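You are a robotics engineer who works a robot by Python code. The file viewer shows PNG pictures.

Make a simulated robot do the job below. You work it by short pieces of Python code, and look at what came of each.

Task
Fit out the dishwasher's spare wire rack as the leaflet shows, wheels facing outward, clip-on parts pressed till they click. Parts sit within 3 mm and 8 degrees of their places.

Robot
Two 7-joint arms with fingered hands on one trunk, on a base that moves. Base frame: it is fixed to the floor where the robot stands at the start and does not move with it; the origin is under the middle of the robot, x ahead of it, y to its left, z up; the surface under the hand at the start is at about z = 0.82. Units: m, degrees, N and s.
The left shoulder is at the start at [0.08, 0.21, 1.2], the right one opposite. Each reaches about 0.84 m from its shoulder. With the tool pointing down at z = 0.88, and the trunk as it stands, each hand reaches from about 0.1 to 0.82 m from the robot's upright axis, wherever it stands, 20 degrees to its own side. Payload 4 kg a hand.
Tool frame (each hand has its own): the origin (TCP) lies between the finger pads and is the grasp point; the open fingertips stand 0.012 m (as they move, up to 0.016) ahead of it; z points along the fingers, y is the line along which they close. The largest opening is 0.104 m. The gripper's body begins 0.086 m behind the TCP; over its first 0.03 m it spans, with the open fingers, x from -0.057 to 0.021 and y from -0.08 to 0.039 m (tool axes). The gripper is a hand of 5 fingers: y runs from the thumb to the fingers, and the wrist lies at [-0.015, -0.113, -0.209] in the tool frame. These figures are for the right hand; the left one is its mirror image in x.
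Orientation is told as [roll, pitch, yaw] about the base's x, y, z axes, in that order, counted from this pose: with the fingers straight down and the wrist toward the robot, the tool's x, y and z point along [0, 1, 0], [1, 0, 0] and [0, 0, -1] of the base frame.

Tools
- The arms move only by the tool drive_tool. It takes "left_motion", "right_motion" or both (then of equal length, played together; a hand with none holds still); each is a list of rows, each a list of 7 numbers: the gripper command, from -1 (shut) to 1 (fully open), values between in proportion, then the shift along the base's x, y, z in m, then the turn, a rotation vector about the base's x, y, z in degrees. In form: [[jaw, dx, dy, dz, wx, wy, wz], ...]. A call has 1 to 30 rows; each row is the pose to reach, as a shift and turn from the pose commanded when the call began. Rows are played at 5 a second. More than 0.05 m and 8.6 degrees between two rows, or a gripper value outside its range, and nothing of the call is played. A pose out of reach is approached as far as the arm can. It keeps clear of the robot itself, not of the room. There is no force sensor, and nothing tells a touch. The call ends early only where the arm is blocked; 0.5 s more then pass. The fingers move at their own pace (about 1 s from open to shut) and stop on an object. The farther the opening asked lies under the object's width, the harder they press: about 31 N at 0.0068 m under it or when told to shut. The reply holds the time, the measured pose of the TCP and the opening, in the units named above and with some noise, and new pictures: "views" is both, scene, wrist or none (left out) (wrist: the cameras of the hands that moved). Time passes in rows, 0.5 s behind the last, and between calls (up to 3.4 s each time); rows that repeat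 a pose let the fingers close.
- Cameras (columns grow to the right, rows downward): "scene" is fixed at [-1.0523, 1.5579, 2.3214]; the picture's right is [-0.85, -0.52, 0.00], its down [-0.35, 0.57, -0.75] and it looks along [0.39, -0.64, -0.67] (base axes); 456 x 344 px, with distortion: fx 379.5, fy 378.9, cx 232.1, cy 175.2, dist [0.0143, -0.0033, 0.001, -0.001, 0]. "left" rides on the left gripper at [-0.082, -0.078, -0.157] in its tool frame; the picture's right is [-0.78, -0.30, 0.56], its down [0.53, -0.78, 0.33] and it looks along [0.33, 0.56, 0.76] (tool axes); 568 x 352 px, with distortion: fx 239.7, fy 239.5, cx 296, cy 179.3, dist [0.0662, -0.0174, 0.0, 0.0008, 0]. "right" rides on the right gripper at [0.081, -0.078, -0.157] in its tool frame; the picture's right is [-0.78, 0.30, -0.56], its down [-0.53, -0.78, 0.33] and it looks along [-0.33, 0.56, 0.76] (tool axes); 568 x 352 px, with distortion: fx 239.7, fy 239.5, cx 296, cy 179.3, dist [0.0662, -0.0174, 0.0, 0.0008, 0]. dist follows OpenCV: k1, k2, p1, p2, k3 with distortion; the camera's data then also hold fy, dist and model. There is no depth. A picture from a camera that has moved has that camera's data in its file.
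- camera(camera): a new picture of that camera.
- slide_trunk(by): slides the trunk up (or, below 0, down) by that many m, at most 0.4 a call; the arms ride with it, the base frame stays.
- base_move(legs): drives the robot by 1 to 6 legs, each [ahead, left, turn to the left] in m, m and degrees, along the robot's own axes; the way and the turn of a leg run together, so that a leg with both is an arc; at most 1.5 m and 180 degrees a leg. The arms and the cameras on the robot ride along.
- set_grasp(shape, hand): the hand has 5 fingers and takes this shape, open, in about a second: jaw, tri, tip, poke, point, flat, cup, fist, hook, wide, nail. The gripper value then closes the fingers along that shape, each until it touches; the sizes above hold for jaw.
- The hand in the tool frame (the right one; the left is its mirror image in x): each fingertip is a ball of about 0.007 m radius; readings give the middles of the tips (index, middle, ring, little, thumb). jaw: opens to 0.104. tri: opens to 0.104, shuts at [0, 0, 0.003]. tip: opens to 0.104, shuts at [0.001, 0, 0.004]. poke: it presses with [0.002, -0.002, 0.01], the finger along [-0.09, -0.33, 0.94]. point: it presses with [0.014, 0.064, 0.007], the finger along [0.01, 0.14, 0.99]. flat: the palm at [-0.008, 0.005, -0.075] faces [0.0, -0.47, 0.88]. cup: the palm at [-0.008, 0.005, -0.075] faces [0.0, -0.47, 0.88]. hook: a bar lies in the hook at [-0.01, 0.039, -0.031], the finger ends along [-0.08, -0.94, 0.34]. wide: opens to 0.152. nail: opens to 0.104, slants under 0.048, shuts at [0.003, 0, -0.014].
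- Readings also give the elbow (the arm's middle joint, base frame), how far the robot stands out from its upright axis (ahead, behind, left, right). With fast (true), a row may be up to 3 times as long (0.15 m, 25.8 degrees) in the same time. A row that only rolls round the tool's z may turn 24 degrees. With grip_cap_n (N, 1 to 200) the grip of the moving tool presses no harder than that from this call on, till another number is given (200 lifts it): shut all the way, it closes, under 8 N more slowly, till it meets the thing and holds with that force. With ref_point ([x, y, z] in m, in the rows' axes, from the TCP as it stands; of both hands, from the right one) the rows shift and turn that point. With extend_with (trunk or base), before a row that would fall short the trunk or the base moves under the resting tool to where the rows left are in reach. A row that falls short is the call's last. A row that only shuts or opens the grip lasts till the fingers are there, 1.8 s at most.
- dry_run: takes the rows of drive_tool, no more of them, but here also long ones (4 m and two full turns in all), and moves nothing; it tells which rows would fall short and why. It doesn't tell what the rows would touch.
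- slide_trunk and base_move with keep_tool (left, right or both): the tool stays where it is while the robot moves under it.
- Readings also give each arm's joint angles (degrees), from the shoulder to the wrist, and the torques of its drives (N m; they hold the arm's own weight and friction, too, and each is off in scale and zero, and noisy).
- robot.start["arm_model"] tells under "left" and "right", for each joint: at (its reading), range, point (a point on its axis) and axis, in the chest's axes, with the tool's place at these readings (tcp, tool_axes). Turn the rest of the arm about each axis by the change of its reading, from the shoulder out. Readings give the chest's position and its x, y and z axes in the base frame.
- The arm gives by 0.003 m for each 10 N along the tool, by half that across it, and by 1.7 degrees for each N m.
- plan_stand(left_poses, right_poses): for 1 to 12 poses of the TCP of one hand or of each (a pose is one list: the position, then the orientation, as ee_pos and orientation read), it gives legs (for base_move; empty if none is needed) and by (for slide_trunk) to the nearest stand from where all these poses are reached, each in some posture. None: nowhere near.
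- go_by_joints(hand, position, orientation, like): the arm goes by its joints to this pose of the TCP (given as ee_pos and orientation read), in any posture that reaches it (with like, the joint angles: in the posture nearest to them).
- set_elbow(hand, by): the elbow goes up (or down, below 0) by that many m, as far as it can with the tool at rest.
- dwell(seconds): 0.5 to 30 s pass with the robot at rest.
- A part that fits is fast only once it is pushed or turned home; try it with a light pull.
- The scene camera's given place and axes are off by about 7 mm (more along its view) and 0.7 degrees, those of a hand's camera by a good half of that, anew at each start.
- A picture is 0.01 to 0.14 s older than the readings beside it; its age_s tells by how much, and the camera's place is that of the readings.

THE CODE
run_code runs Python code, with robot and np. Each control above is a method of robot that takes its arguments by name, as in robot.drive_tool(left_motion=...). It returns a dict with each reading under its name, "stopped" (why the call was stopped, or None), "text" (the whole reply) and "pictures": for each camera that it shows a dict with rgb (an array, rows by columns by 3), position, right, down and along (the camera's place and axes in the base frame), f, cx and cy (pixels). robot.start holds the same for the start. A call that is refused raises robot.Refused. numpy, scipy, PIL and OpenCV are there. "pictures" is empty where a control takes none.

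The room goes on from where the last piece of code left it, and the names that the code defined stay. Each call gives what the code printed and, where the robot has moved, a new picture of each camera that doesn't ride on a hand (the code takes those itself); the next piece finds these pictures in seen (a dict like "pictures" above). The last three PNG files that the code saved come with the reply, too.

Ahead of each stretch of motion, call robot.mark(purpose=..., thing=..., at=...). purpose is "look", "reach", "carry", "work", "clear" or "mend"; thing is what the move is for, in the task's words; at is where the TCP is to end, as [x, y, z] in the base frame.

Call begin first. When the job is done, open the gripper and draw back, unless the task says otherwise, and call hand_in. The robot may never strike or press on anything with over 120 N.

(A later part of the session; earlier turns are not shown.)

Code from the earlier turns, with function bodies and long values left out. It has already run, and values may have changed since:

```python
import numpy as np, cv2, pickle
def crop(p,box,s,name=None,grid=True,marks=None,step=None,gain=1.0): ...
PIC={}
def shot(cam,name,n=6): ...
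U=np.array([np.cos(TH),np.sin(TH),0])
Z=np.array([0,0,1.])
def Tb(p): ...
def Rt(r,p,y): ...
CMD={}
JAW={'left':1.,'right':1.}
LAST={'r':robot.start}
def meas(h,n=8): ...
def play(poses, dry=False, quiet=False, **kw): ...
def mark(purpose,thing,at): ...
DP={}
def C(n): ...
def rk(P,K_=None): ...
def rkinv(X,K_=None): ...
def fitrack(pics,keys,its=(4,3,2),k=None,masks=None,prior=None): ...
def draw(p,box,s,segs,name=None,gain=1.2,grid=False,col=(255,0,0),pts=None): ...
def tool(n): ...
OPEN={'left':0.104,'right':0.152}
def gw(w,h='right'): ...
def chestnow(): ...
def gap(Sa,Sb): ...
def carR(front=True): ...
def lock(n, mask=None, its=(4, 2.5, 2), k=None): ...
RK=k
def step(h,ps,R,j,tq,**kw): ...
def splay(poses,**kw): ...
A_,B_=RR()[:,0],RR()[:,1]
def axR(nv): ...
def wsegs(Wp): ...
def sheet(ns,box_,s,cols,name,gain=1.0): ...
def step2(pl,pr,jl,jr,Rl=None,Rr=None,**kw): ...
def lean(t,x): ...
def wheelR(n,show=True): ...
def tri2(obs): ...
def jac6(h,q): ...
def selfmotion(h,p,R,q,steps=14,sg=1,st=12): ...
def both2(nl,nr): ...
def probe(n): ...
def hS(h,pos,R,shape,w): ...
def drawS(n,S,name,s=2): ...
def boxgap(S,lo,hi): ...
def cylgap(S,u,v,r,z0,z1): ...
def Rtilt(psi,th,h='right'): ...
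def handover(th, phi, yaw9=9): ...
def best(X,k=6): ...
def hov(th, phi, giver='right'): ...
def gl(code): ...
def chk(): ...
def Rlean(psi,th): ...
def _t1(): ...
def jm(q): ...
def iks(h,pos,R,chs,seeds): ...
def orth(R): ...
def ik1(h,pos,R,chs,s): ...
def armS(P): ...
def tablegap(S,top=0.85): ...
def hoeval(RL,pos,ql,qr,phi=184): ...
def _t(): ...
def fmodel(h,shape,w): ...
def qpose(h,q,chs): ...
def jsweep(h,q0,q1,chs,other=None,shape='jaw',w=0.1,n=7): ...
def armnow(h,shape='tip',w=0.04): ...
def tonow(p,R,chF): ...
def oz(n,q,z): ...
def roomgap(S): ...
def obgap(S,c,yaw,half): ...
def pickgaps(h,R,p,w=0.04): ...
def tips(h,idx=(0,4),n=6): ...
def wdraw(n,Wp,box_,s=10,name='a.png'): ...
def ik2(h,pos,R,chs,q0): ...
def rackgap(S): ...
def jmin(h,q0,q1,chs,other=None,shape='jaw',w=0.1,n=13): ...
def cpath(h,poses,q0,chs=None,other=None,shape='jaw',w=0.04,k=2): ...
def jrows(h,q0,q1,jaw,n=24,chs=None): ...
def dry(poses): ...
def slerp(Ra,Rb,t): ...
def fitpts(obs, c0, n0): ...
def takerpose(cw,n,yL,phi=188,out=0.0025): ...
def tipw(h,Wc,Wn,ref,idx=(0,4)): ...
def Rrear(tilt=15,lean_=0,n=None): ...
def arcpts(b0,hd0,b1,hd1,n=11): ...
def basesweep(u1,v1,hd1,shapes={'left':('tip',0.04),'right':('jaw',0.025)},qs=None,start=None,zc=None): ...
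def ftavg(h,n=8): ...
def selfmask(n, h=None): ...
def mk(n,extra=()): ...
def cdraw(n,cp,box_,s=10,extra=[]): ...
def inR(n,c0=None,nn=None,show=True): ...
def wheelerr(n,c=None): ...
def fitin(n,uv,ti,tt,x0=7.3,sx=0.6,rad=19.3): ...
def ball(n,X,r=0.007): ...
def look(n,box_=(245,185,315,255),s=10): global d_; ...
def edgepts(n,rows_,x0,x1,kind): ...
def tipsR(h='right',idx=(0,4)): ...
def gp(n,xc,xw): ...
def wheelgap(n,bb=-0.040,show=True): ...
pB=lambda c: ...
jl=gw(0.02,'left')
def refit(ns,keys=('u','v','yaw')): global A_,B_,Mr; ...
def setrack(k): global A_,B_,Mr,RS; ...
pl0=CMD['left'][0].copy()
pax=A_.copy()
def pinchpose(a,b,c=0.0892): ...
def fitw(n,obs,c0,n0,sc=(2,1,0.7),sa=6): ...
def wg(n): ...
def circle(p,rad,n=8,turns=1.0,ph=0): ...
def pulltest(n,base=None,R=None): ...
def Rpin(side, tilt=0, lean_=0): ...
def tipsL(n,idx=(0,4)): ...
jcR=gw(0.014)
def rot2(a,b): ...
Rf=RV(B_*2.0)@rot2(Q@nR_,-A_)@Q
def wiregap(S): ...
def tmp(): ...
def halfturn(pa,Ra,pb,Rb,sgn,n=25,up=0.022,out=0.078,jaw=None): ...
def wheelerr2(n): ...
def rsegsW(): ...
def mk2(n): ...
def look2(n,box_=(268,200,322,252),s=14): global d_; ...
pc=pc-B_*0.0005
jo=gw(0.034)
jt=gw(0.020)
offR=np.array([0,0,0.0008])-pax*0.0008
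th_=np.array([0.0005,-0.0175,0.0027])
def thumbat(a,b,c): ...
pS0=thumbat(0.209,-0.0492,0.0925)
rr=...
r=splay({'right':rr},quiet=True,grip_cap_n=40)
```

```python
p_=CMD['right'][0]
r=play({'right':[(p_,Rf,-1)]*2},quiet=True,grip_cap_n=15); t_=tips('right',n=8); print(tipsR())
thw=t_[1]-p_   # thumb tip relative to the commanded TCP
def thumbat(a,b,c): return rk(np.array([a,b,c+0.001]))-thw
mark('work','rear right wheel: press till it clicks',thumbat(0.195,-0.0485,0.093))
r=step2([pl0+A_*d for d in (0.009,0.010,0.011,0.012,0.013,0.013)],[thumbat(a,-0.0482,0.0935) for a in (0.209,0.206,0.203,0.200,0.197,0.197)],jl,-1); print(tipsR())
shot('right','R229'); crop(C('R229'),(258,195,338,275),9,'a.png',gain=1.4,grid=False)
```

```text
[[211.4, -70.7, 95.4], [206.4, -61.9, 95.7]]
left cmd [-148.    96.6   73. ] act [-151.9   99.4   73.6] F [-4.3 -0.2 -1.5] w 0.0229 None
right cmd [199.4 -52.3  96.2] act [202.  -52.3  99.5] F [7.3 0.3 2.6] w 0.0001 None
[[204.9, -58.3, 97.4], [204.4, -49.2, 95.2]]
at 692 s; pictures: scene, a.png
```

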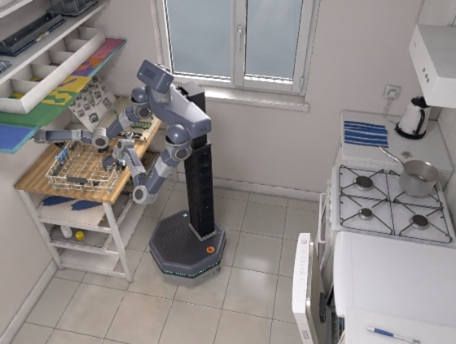

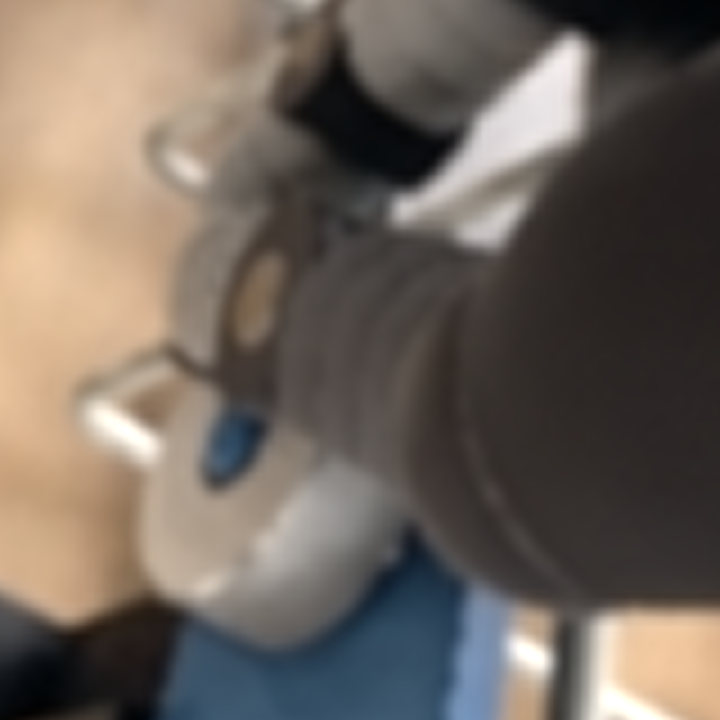

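```python
r=step2([pl0+A_*d for d in (0.014,0.016,0.017,0.017)],[thumbat(a,-0.047,0.0925) for a in (0.195,0.192,0.1895,0.1895)],jl,-1); print(tipsR()); shot('right','R230')
def arcpos(deg,a=0.195,rad=0.009): return thumbat(a,-0.0395-rad*np.cos(np.radians(deg)),0.0885+rad*np.sin(np.radians(deg)))
r=step2([pl0+A_*0.014]*7,[arcpos(d) for d in (30,45,60,75,90,105,105)],jl,-1); print(tipsR()); shot('right','R231')
r=step2([pl0+A_*0.014]*6,[arcpos(d) for d in (120,135,150,165,180,180)],jl,-1); print(tipsR()); shot('right','R232')
sheet(['R230','R231','R232'],(258,195,338,275),7,3,'a.png',gain=1.4)
```

```text
left cmd [-144.    96.6   73. ] act [-150.1   97.    73.2] F [-11.2   0.3  -1. ] w 0.0238 None
right cmd [191.9 -51.1  95.2] act [194.3 -53.2  98.9] F [ 6.6 -2.3  3.9] w 0.0001 None
[[196.9, -56.8, 95.9], [203.7, -55.9, 97.6]]
left cmd [-147.    96.6   73. ] act [-152.2   96.7   73.4] F [-9.   0.4 -2. ] w 0.0198 None
right cmd [197.4 -41.2  99.9] act [197.2 -45.6 104.3] F [ 2.6 -7.8  4.6] w 0.0001 None
[[198.1, -52.5, 101.4], [204.9, -50.7, 105.1]]
left cmd [-147.    96.6   73. ] act [-150.9   96.    73.2] F [-7.3  0.5 -2. ] w 0.0225 None
right cmd [197.4 -34.6  91.2] act [198.1 -41.  102.2] F [  4.  -12.8  14.5] w 0.0001 None
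[[197.4, -53.6, 98.4], [204.9, -49.0, 103.7]]
at 697 s; pictures: scene, a.png
```

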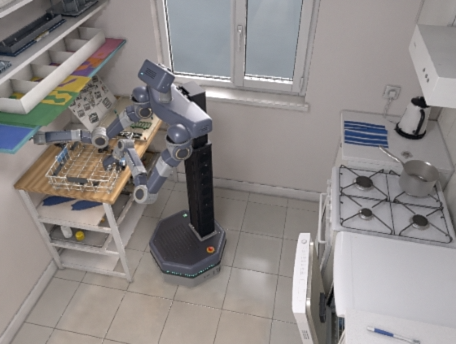

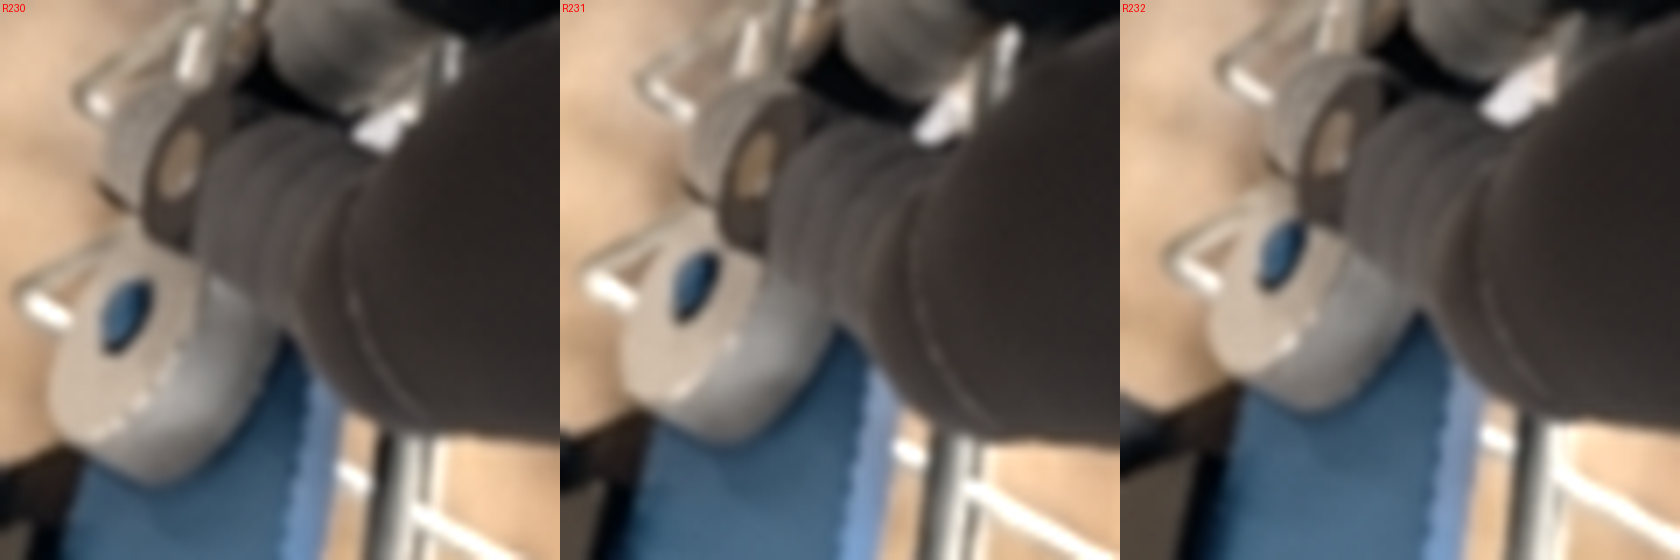

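```python
mark('mend','rear right wheel: ease off',thumbat(0.212,-0.048,0.098))
p_=CMD['right'][0]; p1=thumbat(0.197,-0.046,0.099); p2=thumbat(0.212,-0.046,0.098)
r=step2([pl0+A_*d for d in (0.013,0.011,0.009,0.009,0.009,0.009)],[(p_+p1)/2,p1,(p1+p2)/2,p2,p2,p2],jl,-1)
r=play({'right':[(p2,Rf,gw(0.034))]*3},quiet=True); print(r['right_grip_width'],tipsR())
shot('right','R233'); shot('left','L200'); k_=refit(['L200']); lock('L200',mk('L200'),its=(4,3,2))
crop(C('R233'),(238,185,358,305),7,'a.png',gain=1.4,grid=False)
```

```text
left cmd [-152.    96.6   73. ] act [-154.3   97.7   72.1] F [-0.7 -1.3 -2.3] w 0.0209 None
right cmd [214.4 -50.1 100.7] act [213.  -50.1 102.6] F [ 0.1 -0.  -0.2] w 0.0001 None
0.0354 [[211.6, -73.8, 103.1], [213.5, -26.4, 94.7]]
n [456] med 0.397 {'u': 0.6728, 'v': 0.3112, 'yaw': 5.9674}
lock L200 448 med 0.09 [0.7 0.4 0.8] [ 0.01 -0.19  0.13]
at 701 s; pictures: scene, a.png
```

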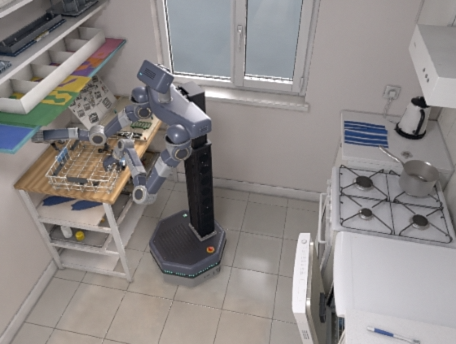

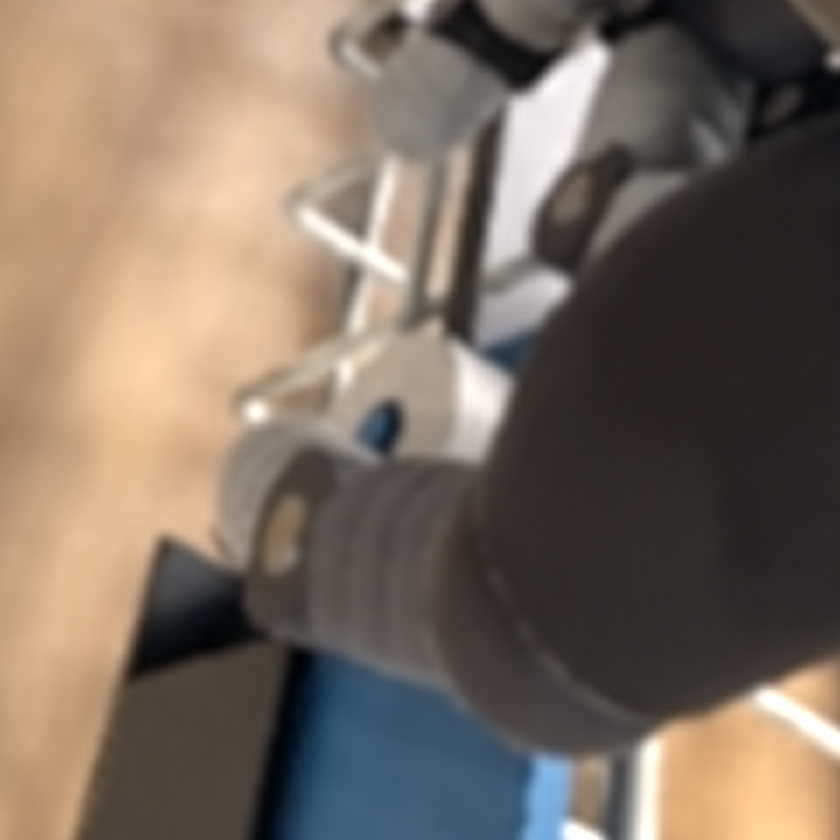

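```python
setrack(k_); pax=A_.copy(); ptip=rk(np.array([0.2015,-0.0400,0.0892])); jo=gw(0.034)
pl0=pl0-A_*0.002
p_=CMD['right'][0]; thw=tips('right',n=8)[1]-p_; tqR=np.array(r['right_joint torques'])
mark('work','rear right wheel: press till it clicks',thumbat(0.195,-0.031,0.091))
r=step2([pl0+A_*d for d in (0.011,0.011,0.011,0.012,0.013,0.013)],[thumbat(a,-0.0312,0.0905) for a in (0.212,0.207,0.204,0.201,0.198,0.198)],jl,jo,grip_cap_n=40); print(tipsR()); shot('right','R234')
sheet(['R234'],(258,195,338,275),9,1,'a.png',gain=1.4)
```

```text
left cmd [-147.6   96.2   73. ] act [-150.9   96.9   73.1] F [-1.5 -0.  -3.2] w 0.0225 None
right cmd [199.  -54.9  97.5] act [202.2 -56.2 100.5] F [6.7 1.4 2.9] w 0.0333 None
[[200.9, -80.0, 101.0], [207.7, -32.4, 92.6]]
at 702 s; pictures: scene, a.png
```

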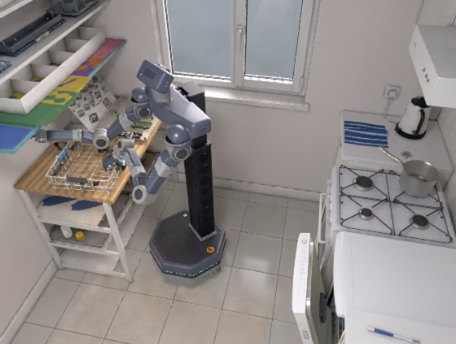

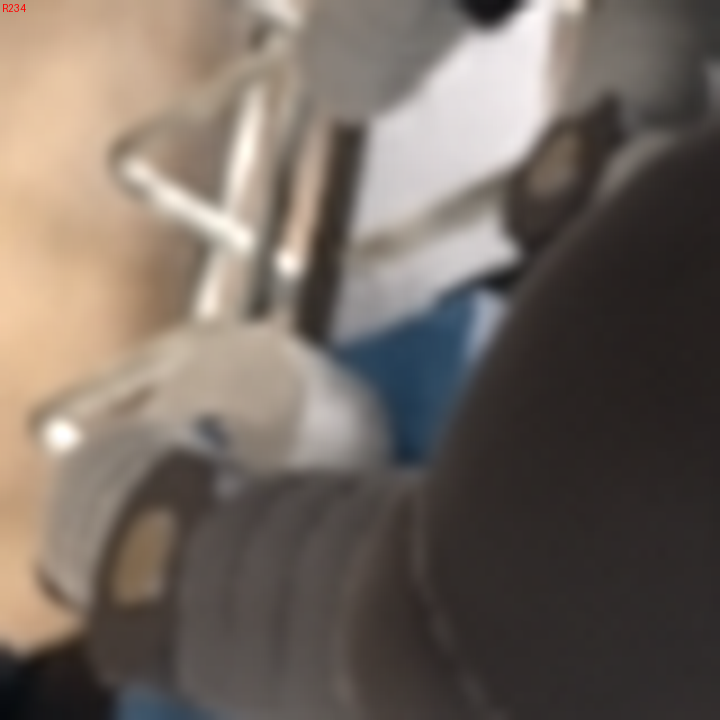

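```python
def arcpos(deg,a=0.194,rad=0.0108): return thumbat(a,-0.0385+rad*np.cos(np.radians(deg)),0.0872+rad*np.sin(np.radians(deg)))
r=step2([pl0+A_*d for d in (0.014,0.015,0.016,0.017,0.017)],[arcpos(10,a) for a in (0.200,0.197,0.193,0.190,0.190)],jl,jo); print(tipsR()); shot('right','R235')
r=step2([pl0+A_*0.016]*6,[arcpos(d,0.192) for d in (25,42,59,76,93,93)],jl,jo); print(tipsR()); shot('right','R236')
sheet(['R235','R236'],(258,195,338,285),8,2,'a.png',gain=1.4)
```

```text
left cmd [-143.6   96.2   73. ] act [-148.1   96.9   72.6] F [-10.4   1.8  -1.3] w 0.0242 None
right cmd [191.  -51.5  96.1] act [197.8 -54.5 100.4] F [17.7 -2.2  3.5] w 0.0342 None
[[196.1, -78.3, 100.9], [205.7, -32.5, 94.3]]
left cmd [-144.6   96.2   73. ] act [-150.9   98.3   70.2] F [-14.3   3.7  -2.4] w 0.0221 None
right cmd [193.  -62.8 105. ] act [196.8 -65.7 103.8] F [13.3 -2.7 -2.8] w 0.0355 None
[[195.2, -89.6, 104.5], [199.2, -42.2, 96.3]]
at 706 s; pictures: scene, a.png
```

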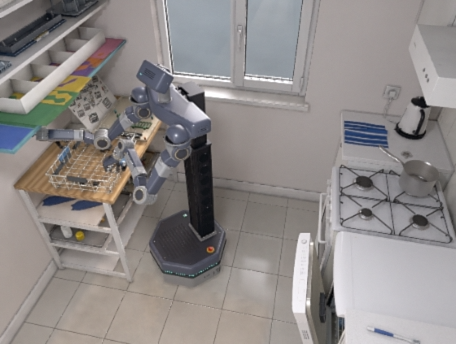

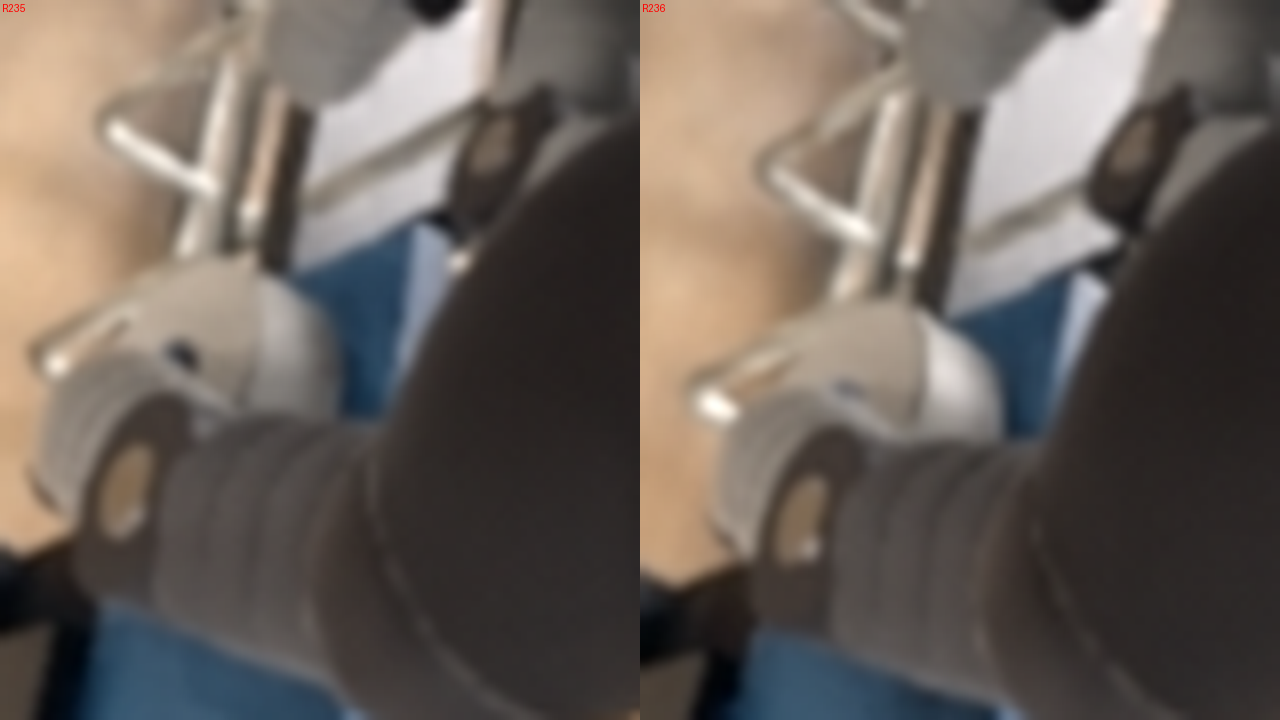

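```python
p_=CMD['right'][0]; mark('work','rear right wheel: light pull test',p_+pax*0.02)
r=step2([pl0+A_*d for d in (0.014,0.011,0.009,0.008,0.008)],[p_+pax*d-Z*e for d,e in ((0.005,0.001),(0.010,0.002),(0.015,0.002),(0.019,0.002),(0.019,0.002))],jl,jo)
shot('right','R237'); shot('left','L201')
def refit(ns,keys=('u','v','yaw'),its=(12,8,6,4,3,2)):
    for n in ns: DP.pop(n,None)
    return fitrack([C(n) for n in ns],list(keys),its=its,k=dict(RK),masks=[mk(n) for n in ns])
k_=refit(['L201']); setrack(k_); lock('L201',mk('L201'),its=(4,3,2)); pax=A_.copy(); ptip=rk(np.array([0.2015,-0.0400,0.0892]))
lock('R237',mk2('R237'),its=(4,3,2)); carE=(rk(np.array([0.1852,-0.0003,0.0892])),carR(False))
cdraw('R237',carE,(200,170,420,352),5,wsegs((rk(np.array([0.1933,-0.04,0.0892])),axR(A_)))).save('a.png')
```

```text
left cmd [-152.6   96.2   73. ] act [-154.1   96.1   73.4] F [ 0.4  0.2 -3.5] w 0.0204 None
right cmd [212.  -62.8 103. ] act [210.6 -64.4 103.5] F [-0.3  0.   0.6] w 0.0351 None
n [440] med 0.128 {'u': 0.6703, 'v': 0.3059, 'yaw': 3.7469}
lock L201 441 med 0.09 [ 0.3 -0.2 -1.1] [ 0.07 -0.14  0.05]
lock R237 32 med 0.13 [-0.2 -1.  -0.6] [0.05 0.06 0.15]
at 708 s; pictures: scene, a.png
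```

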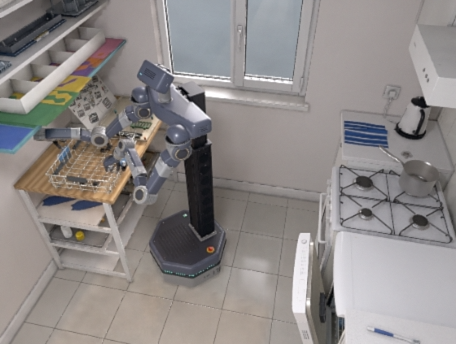

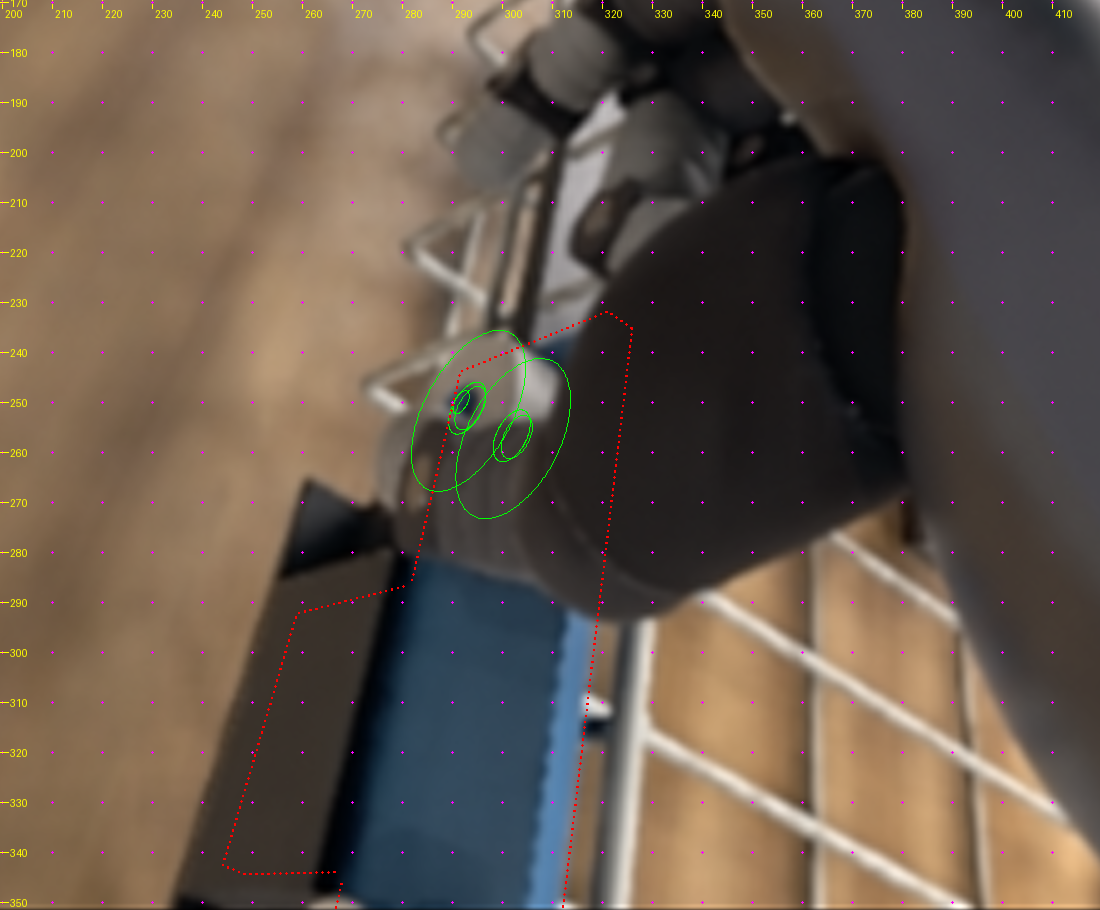

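```python
Rf=Rpin(-1,10,4); jo=gw(0.036); jcR=gw(0.016); tm=np.array([0.0005,0,0.0034])
def tipmid(a,b,c,R): return rk(np.array([a,b,c]))-R@tm-Z*0.0005
p_,R_=CMD['right']; pa=tipmid(0.211,-0.040,0.090,Rf); pb=tipmid(0.1970,-0.040,0.0892,Rf)
r=splay({'right':[((p_+pa)/2,slerp(R_,Rf,.5),jo),(pa,Rf,jo),((pa+pb)/2,Rf,jo),(pb,Rf,jo),(pb,Rf,jo)]},quiet=True); tqR=np.array(r['right_joint torques'])
shot('right','R238'); lock('R238',mk2('R238'),its=(3,2)); print(r['stopped'],tipsR(),tipsL('R238'))
draw(C('R238'),(258,190,328,262),10,wsegs((rk(np.array([0.1933,-0.04,0.0892])),axR(A_))),'a.png',gain=1.4)
```

```text
lock R238 34 med 0.11 [ 1.9 -2.5 -1.5] [0.04 0.08 0.14]
None [[196.1, -63.3, 94.7], [195.3, -13.5, 86.9]] [[197.9, -65.9, 93.2], [197.0, -16.1, 85.4]]
at 709 s; pictures: scene, a.png
```

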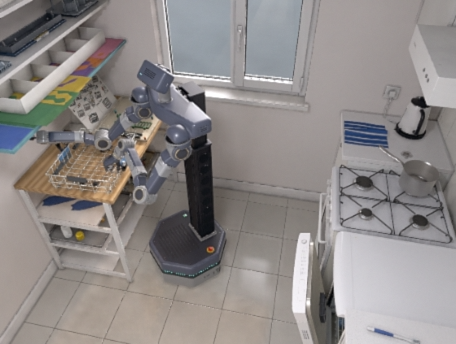

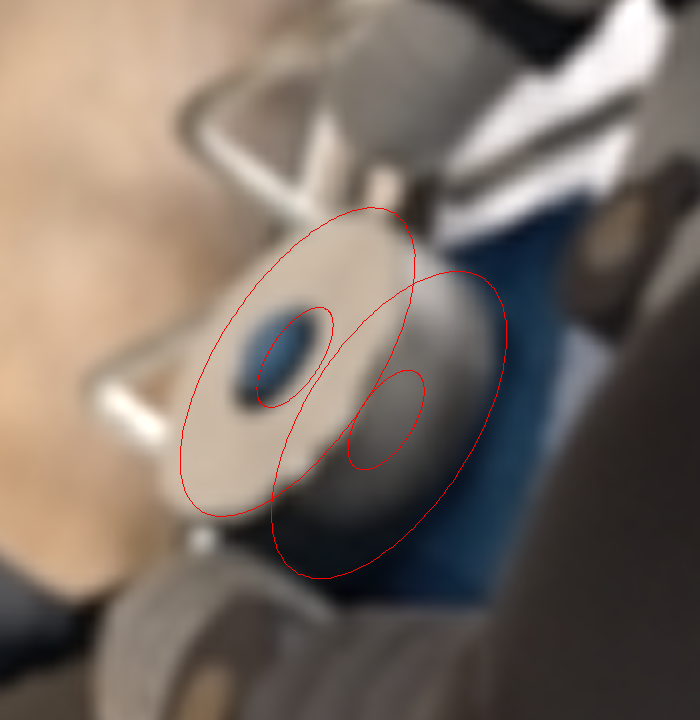

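```python
pb=pb-Z*0.0005
r=play({'right':[(pb,Rf,jcR)]*4},quiet=True,grip_cap_n=9); shot('right','R239')
r=step('right',[pb+pax*d for d in (0.002,0.004,0.006,0.006)],Rf,jcR,tqR); shot('right','R240')
sheet(['R238','R239','R240'],(268,200,322,252),10,3,'a.png',gain=1.4)
```

```text
cmd [202.7 -39.4  91.6] act [202.4 -40.2  92.3] F [-0.6  0.9 -1.1] w 0.0252 0.0214 None
at 712 s; pictures: scene, a.png
```

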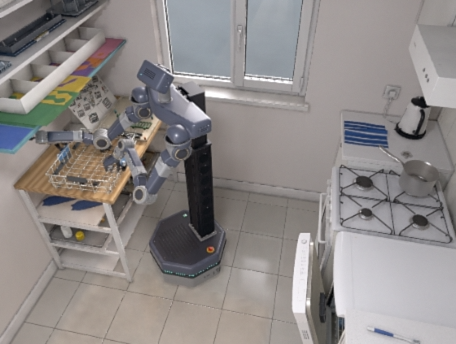

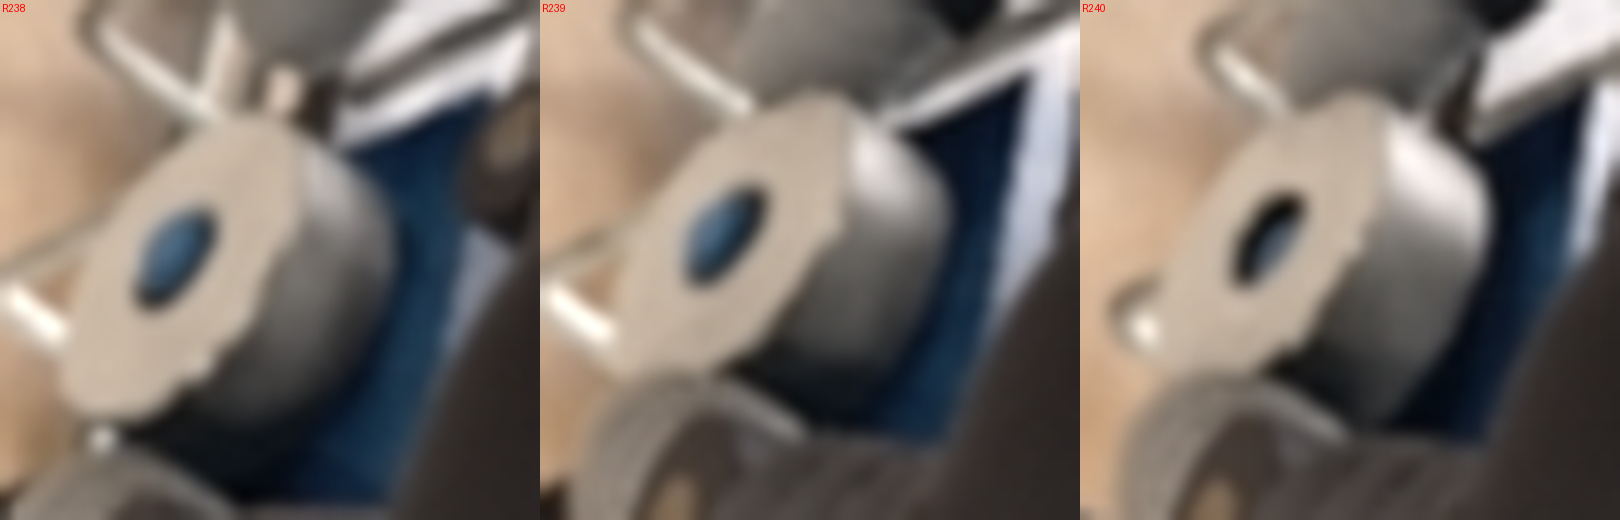

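```python
tp,tR=tool('R239'); nR_=tR.T@(-A_); cR_=np.array([-0.0022,0,0.0034]); print(nR_)
Q=Rt(0,-8,RK['yaw']); nh=Q@nR_; nh[2]=0; nh/=np.linalg.norm(nh); Rtb=rot2(Q@nR_,nh)@Q
wtb=rk(np.array([0.295,-0.055,0.0])); wtb[2]=0.8203+0.0137; ptb=wtb-Rtb@cR_
p_=CMD['right'][0]
prS=[(p_+pax*d,Rf,jcR) for d in (0.004,0.010,0.018)]
def seg(pa,Ra,pb,Rb,jaw,n,fp=lambda t:t,fr=lambda t:t,bump=None):
    o=[]
    for t in np.linspace(0,1,n+1)[1:]:
        o.append((pa+(pb-pa)*fp(t)+(bump(t) if bump else 0),slerp(Ra,Rb,fr(t)),jaw))
    return o
pa=prS[-1][0]; hi=ptb+Z*0.075
prS+=seg(pa,Rf,hi,Rtb,jcR,12,fp=lambda t:np.sin(t*np.pi/2),bump=lambda t:Z*0.012*np.sin(np.pi*t))+[(ptb+Z*d,Rtb,jcR) for d in (0.055,0.035,0.018,0.008,0.004,0.004)]
print(dry({'right':prS})[:200]); print([float(wiregap(hS('right',p_,R_,'tip',0.026))) for p_,R_,j_ in prS[::2]])
def tmp(pr):
    SL=armnow('left','tip',0.02); q=np.array(LAST['r']['right_joint angles'])
    for i in list(range(3,len(pr),3))+[len(pr)-1]:
        q,e,P=ik2('right',pr[i][0],pr[i][1],chestnow(),q); S=np.r_[hS('right',pr[i][0],pr[i][1],'tip',.026),armS(P)]
        print(i,q.round(0),round(e,2),gap(S,SL)[0],'el',Tb(P[3]).round(2),'wr',Tb(P[5]).round(2),round(rackgap(S[-9:]),3),'rim',wiregap(S[-9:]))
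tmp(prS)
```

```text
[-0.99780944 -0.01294098  0.06487574]
every row is in reach
right fingertips at the last pose, as now bent (base frame): [[0.838, 0.586, 0.842], [0.813, 0.571, 0.901], [0.816, 0.554, 0.908], [0.819, 0.543, 0.914], [0.803, 0.571, 0.837]]
[1.8, 8.1, 26.0, 41.3, 53.5, 58.9, 60.6, 59.1, 47.0, 29.8, 25.9]
3 [  18.   65.    3.   30.  -49. -107.   93.] 0.0 0.033 el [0.6  0.3  1.06] wr [0.87 0.42 1.1 ] 0.071 rim 105.2
6 [ 21.  57.  -1.  47. -46. -96.  71.] 0.0 0.023 el [0.59 0.28 1.02] wr [0.85 0.4  1.11] 0.036 rim 70.8
9 [ 26.  50.  -3.  59. -36. -84.  49.] 0.0 0.025 el [0.58 0.25 1.  ] wr [0.83 0.35 1.11] 0.01 rim 44.3
12 [ 32.  46.  -3.  66. -21. -73.  25.] 0.0 0.033 el [0.57 0.22 0.98] wr [0.83 0.3  1.11] -0.007 rim 25.4
15 [ 36.  42.  -3.  67.  -7. -65.   7.] 0.0 0.04 el [0.56 0.21 0.97] wr [0.83 0.26 1.08] -0.018 rim 11.4
18 [ 36.  39.  -3.  62.  -8. -57.   8.] 0.0 0.038 el [0.54 0.2  0.96] wr [0.83 0.26 1.04] -0.028 rim -3.2
20 [ 36.  39.  -3.  62.  -8. -57.   8.] 0.0 0.038 el [0.54 0.2  0.96] wr [0.83 0.26 1.03] -0.028 rim -4.3
at 712 s; pictures: scene
```

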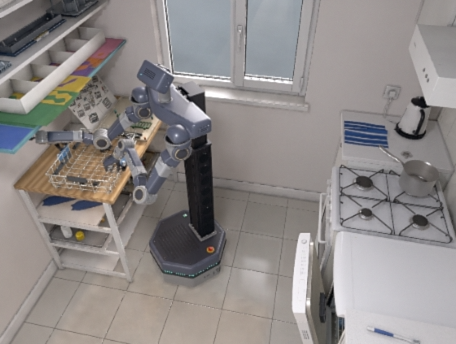

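```python
DP.pop('R218',None)
for q_ in ((0,188),(120,150),(240,113),(285,102),(320,152)): print(oz('R218',q_,0.8203).round(3))
Q=Rt(0,3,RK['yaw']); nh=Q@nR_; nh[2]=0; nh/=np.linalg.norm(nh); Rtb=rot2(Q@nR_,nh)@Q
wtb=rk(np.array([0.300,-0.060,0.0])); wtb[2]=0.8203+0.0137; ptb=wtb-Rtb@cR_; print(Tb(wtb))
prS=prS[:3]; hi=ptb+Z*0.075
prS+=seg(pa,Rf,hi,Rtb,jcR,12,fp=lambda t:np.sin(t*np.pi/2)**1.3,bump=lambda t:Z*0.012*np.sin(np.pi*t))+[(ptb+Z*d,Rtb,jcR) for d in (0.055,0.035,0.018,0.008,0.004,0.004)]
print(dry({'right':prS})[:100]); tmp(prS); print(max(Tb(s[:3])[0]+s[3] for s in hS('right',ptb,Rtb,'tip',.04)))
```

```text
[1.062 0.394 0.82 ]
[1.065 0.313 0.82 ]
[1.068 0.133 0.82 ]
[1.064 0.001 0.82 ]
[0.941 0.005 0.82 ]
[0.9735513  0.26561555 0.834     ]
every row is in reach
right fingertips at the last pose, as now bent (base frame): [[0.844, 0.583, 0
3 [  18.   64.    3.   32.  -49. -107.   92.] 0.0 0.032 el [0.6  0.3  1.05] wr [0.87 0.42 1.1 ] 0.069 rim 103.1
6 [ 21.  58.   0.  46. -44. -98.  69.] 0.0 0.027 el [0.59 0.28 1.03] wr [0.86 0.39 1.12] 0.043 rim 78.7
9 [ 26.  55.   0.  53. -34. -87.  46.] 0.0 0.032 el [0.59 0.25 1.02] wr [0.86 0.35 1.13] 0.031 rim 67.9
12 [ 31.  54.   2.  56. -20. -78.  21.] 0.0 0.042 el [0.59 0.23 1.01] wr [0.86 0.29 1.13] 0.025 rim 64.4
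15 [ 34.  53.   3.  54.  -8. -73.   3.] 0.0 0.046 el [0.59 0.22 1.  ] wr [0.87 0.26 1.11] 0.019 rim 58.3
18 [ 34.  50.   3.  50.  -9. -66.   4.] 0.0 0.042 el [0.58 0.22 0.99] wr [0.87 0.26 1.06] 0.008 rim 44.3
20 [ 34.  49.   3.  49.  -9. -65.   4.] 0.0 0.042 el [0.58 0.22 0.99] wr [0.87 0.26 1.06] 0.007 rim 43.4
1.0302313882392475
at 712 s; pictures: scene
```

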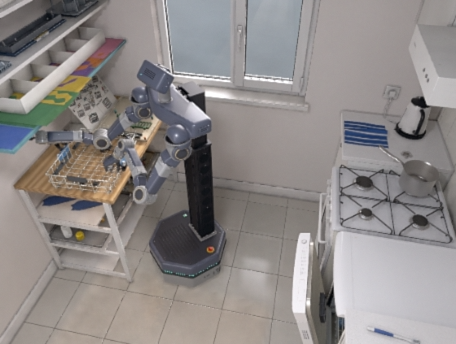

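```python
mark('mend','rear wheels: stand one aside to swap them',ptb)
r=splay({'right':prS}); tqR=np.array(r['right_joint torques'])
shot('right','R241'); m_=meas('right',8); print(Tb(m_[0]+m_[1]@cR_))
tp,tR=tool('R241'); draw(C('R241'),(258,190,328,262),9,wsegs((tp+tR@cR_,axR(tR@nR_))),'a.png',gain=1.4)
```

```text
t 716.2 stopped None base [0.0609, 0.3111, 64.5] chest [0.0663, 0.3117, 1.2028]
  right uvz [0.9718 0.2667 0.8409] ori [-3.8  3.   3.6] err [-1.8 -1.3 -0.3] [-0.1 -0.1  0.1] w 0.0249 elb [0.578 0.224 0.99 ] 
    q [33.8, 48.7, 5.1, 50.9, -9.6, -65.6, 3.1] tq [0.5, 16.64, -1.51, 4.51, -0.29, 0.46, 0.2]
[0.97073765 0.26549865 0.838542  ]
at 716 s; pictures: scene, a.png
```

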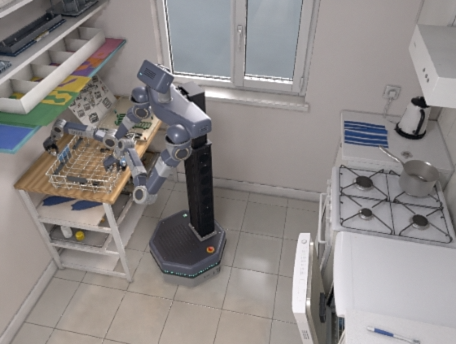

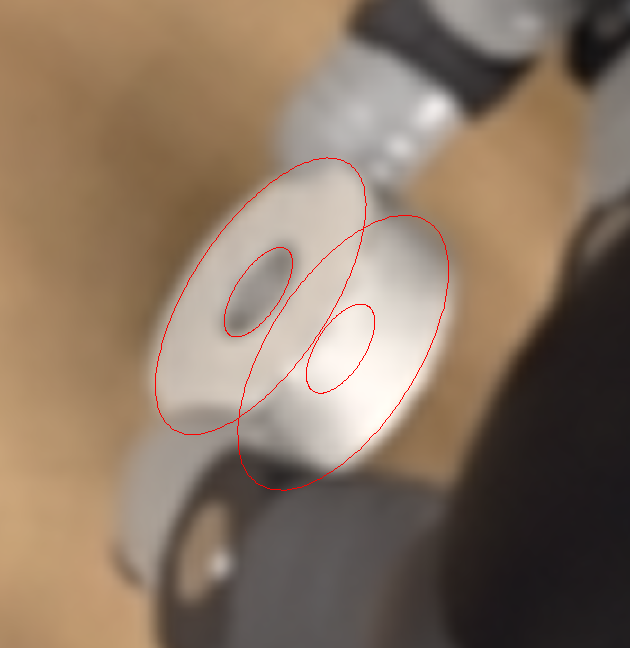

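```python
r=step('right',[ptb+Z*d for d in (0.002,0.0,-0.0008,-0.0008)],Rtb,jcR,tqR)
pd_=ptb-Z*0.0008
r=play({'right':[(pd_,Rtb,gw(w_)) for w_ in (0.024,0.028,0.033,0.038)]+[(pd_+Z*d,Rtb,gw(0.038)) for d in (0.003,0.012,0.025,0.035)]},quiet=True)
shot('right','R242'); draw(C('R242'),(228,190,328,282),8,wsegs((wtb+U*-0.002,axR(nh))),'a.png',gain=1.4)
```

```text
cmd [300.2 -57.6  16. ] act [298.5 -57.5  16.1] F [-0.4 -0.1  0.2] w 0.025 0.0227 None
at 720 s; pictures: scene, a.png
```

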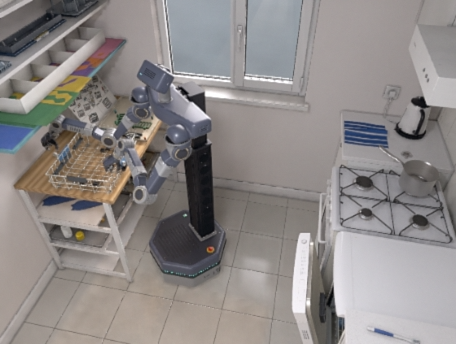

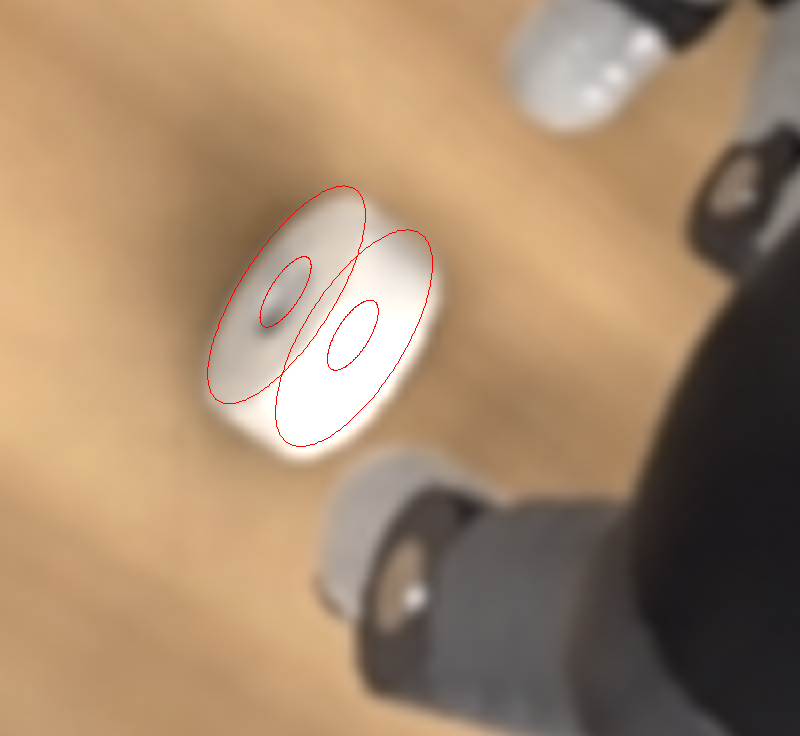

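```python
Rq=Rpin(1,10,5); jo=gw(0.038)
p_,R_=CMD['right']; pa=tipmid(0.216,0.040,0.0895,Rq)
prS=seg(p_,R_,pa,Rq,jo,13,fp=lambda t:t**1.4,fr=lambda t:np.sin(t*np.pi/2)**1.2*0.6+0.4*t,bump=lambda t:Z*0.045*np.sin(np.pi*t)**0.8)
print(dry({'right':prS})[:100]); tmp(prS); print([float(wiregap(hS('right',p_,R_,'tip',0.038))) for p_,R_,j_ in prS[::2]])
```

```text
every row is in reach
right fingertips at the last pose, as now bent (base frame): [[0.702, 0.658, 0
3 [ 38.  55.   9.  55.  15. -80. -34.] 0.0 0.058 el [0.6  0.21 1.01] wr [0.88 0.2  1.13] 0.026 rim 66.8
6 [ 40.  60.  11.  46.  28. -89. -58.] 0.0 0.067 el [0.62 0.2  1.03] wr [0.9  0.18 1.13] 0.048 rim 92.3
9 [ 40.  64.  11.  36.  35. -96. -75.] 0.0 0.072 el [0.63 0.2  1.05] wr [0.92 0.19 1.12] 0.067 rim 112.4
12 [ 38.  64.  11.  32.  37. -99. -84.] 0.0 0.069 el [0.63 0.21 1.05] wr [0.92 0.21 1.1 ] 0.065 rim 100.8
12 [ 38.  64.  11.  32.  37. -99. -84.] 0.0 0.069 el [0.63 0.21 1.05] wr [0.92 0.21 1.1 ] 0.065 rim 100.8
[61.1, 57.3, 55.1, 51.9, 44.7, 28.5, 11.5]
at 720 s; pictures: scene
```

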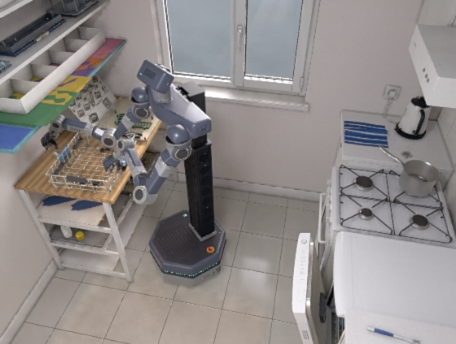

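```python
mark('mend','rear left wheel: take it to the other pin',tipmid(0.197,0.04,0.089,Rq))
r=splay({'right':prS+[prS[-1]]},quiet=True); print(r['stopped']); tqR=np.array(r['right_joint torques'])
shot('right','R243'); lock('R243',mk('R243'),its=(4,3,2)); print(tipsL('R243'))
carE=(rk(np.array([0.1855,-0.0003,0.0892])),carR(False))
cdraw('R243',carE,(190,180,330,330),6,wsegs((rk(np.array([0.1940,0.04,0.0886])),axR(A_)))).save('a.png')
```

```text
Traceback (most recent call last):
  File "code435", line 2, in <module>
    r=splay({'right':prS+[prS[-1]]},quiet=True); print(r['stopped']); tqR=np.array(r['right_joint torques'])
  File "code125", line 6, in splay
    okdry(poses);return play(poses,**kw)
                        ~~~~^^^^^^^^^^^^
Refused: row 3 steps farther than a row can; nothing moved
at 720 s; pictures: scene
```

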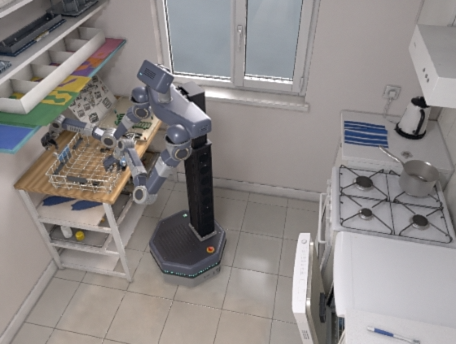

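```python
p_,R_=CMD['right']
prS=seg(p_,R_,pa,Rq,jo,15,fp=lambda t:t**1.4,fr=lambda t:np.sin(t*np.pi/2)**1.2*0.6+0.4*t,bump=lambda t:Z*0.045*np.sin(np.pi*t)**0.8)
r=splay({'right':prS+[prS[-1]]},quiet=True); print(r['stopped']); tqR=np.array(r['right_joint torques'])
shot('right','R243'); lock('R243',mk('R243'),its=(4,3,2)); print(tipsL('R243'))
carE=(rk(np.array([0.1855,-0.0003,0.0892])),carR(False))
cdraw('R243',carE,(190,180,330,330),6,wsegs((rk(np.array([0.1940,0.04,0.0886])),axR(A_)))).save('a.png')
```

```text
None
lock R243 328 med 0.16 [ 1.3 -1.3  0.3] [-0.34  0.11  0.36]
[[214.6, 64.9, 93.5], [214.2, 11.5, 84.8]]
at 723 s; pictures: scene, a.png
```

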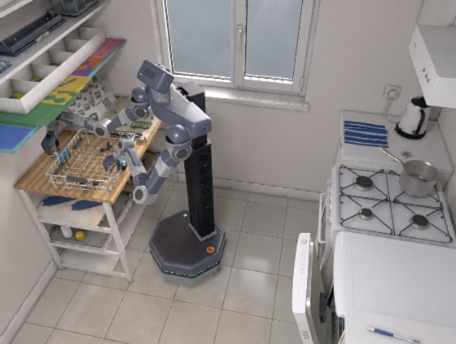

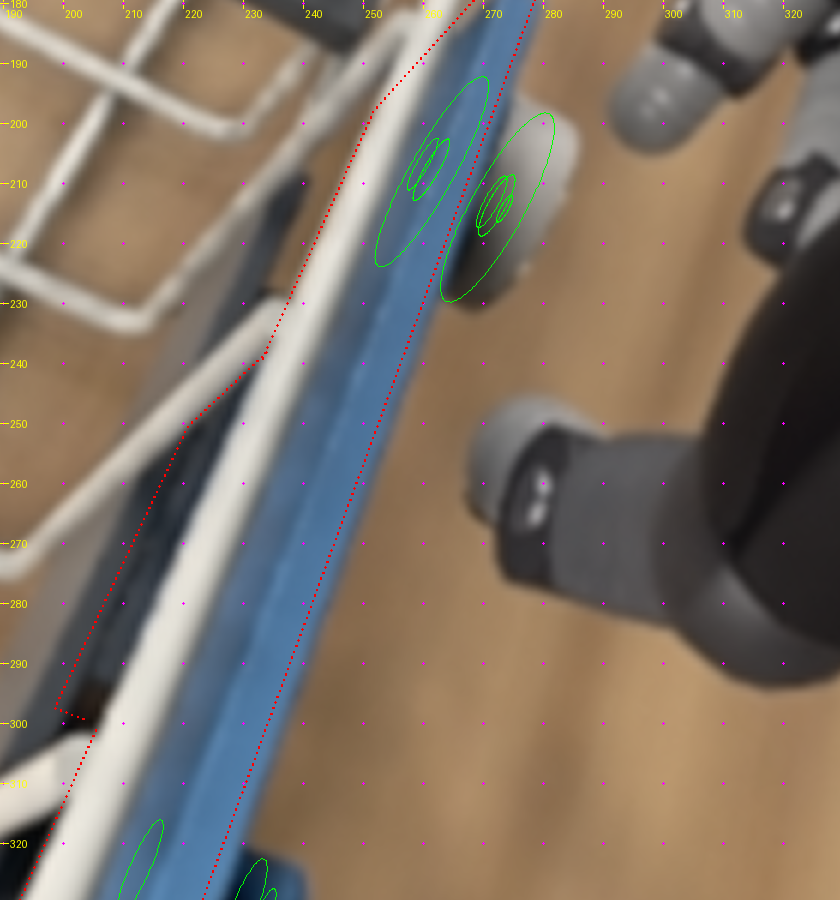

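```python
def aim(n,want):
    tp,tR=tool(n); return CMD[PIC[n]['cam']][0]+want-(tp+tR@tm)
pg=aim('R243',rk(np.array([0.2000,0.0397,0.0884])))
p_=CMD['right'][0]
r=play({'right':[(p_+(pg-p_)*t,Rq,jo) for t in (0.35,0.7,0.92,1,1)]},quiet=True)
shot('right','R244'); lock('R244',mk('R244'),its=(4,3,2)); print(tipsL('R244'))
draw(C('R244'),(245,185,325,265),9,wsegs((rk(np.array([0.1973,0.0397,0.0886])),axR(A_))),'a.png',gain=1.3)
```

```text
lock R244 359 med 0.17 [ 0.3 -0.7 -0.2] [-0.31  0.08  0.39]
[[201.2, 66.2, 93.6], [200.6, 12.8, 84.9]]
at 724 s; pictures: scene, a.png
```

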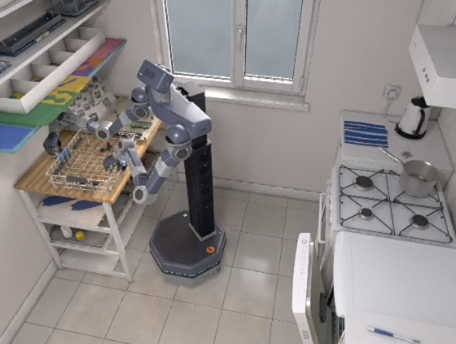

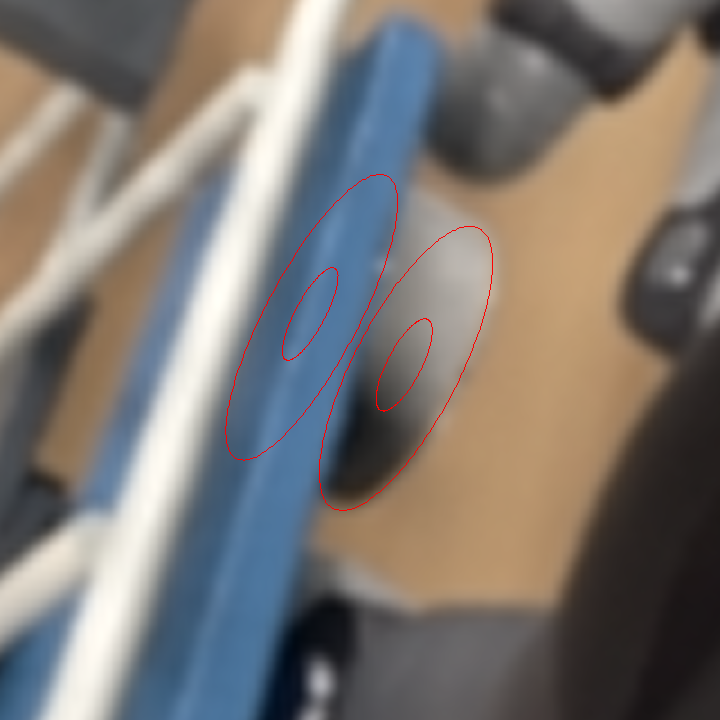

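```python
pg=pg-pax*0.001-Z*0.0006; jcR=gw(0.014)
r=play({'right':[(pg,Rq,jo)]+[(pg,Rq,jcR)]*4},quiet=True,grip_cap_n=9)
shot('right','R245'); lock('R245',mk('R245'),its=(4,3,2)); print(r['right_grip_width'],tipsL('R245'))
tp,tR=tool('R245'); c0=tR.T@(rk(np.array([0.1973,0.0397,0.0886]))-tp); print(c0*1000)
mark('carry','wheel w3, onto the rear right pin',pg-B_*0.08)
ps=[pg+pax*d for d in (0.003,0.009,0.016)]+[pg+pax*a-B_*b for a,b in ((0.021,0.008),(0.024,0.028),(0.024,0.052),(0.022,0.071),(0.020,0.0797),(0.020,0.0797))]
r=step('right',ps,Rq,jcR,tqR); tqR=np.array(r['right_joint torques'])
shot('right','R246'); lock('R246',mk('R246'),its=(4,3,2))
crop(C('R246'),(256,196,306,246),18,'a.png',gain=1.3,step=2)
```

```text
lock R245 373 med 0.2 [-0.2 -2.1  0. ] [-0.38  0.12  0.33]
0.0255 [[199.7, 57.0, 91.5], [198.8, 20.6, 86.0]]
[ 2.00660987 -0.28541059  3.83506292]
cmd [221.8 -39.1  90.6] act [220.7 -38.9  92.2] F [ 0.3  1.1 -0.6] w 0.0255 0.0231 None
lock R246 390 med 0.14 [-0.2 -1.1  0.3] [-0.31  0.19  0.36]
at 728 s; pictures: scene, a.png
```

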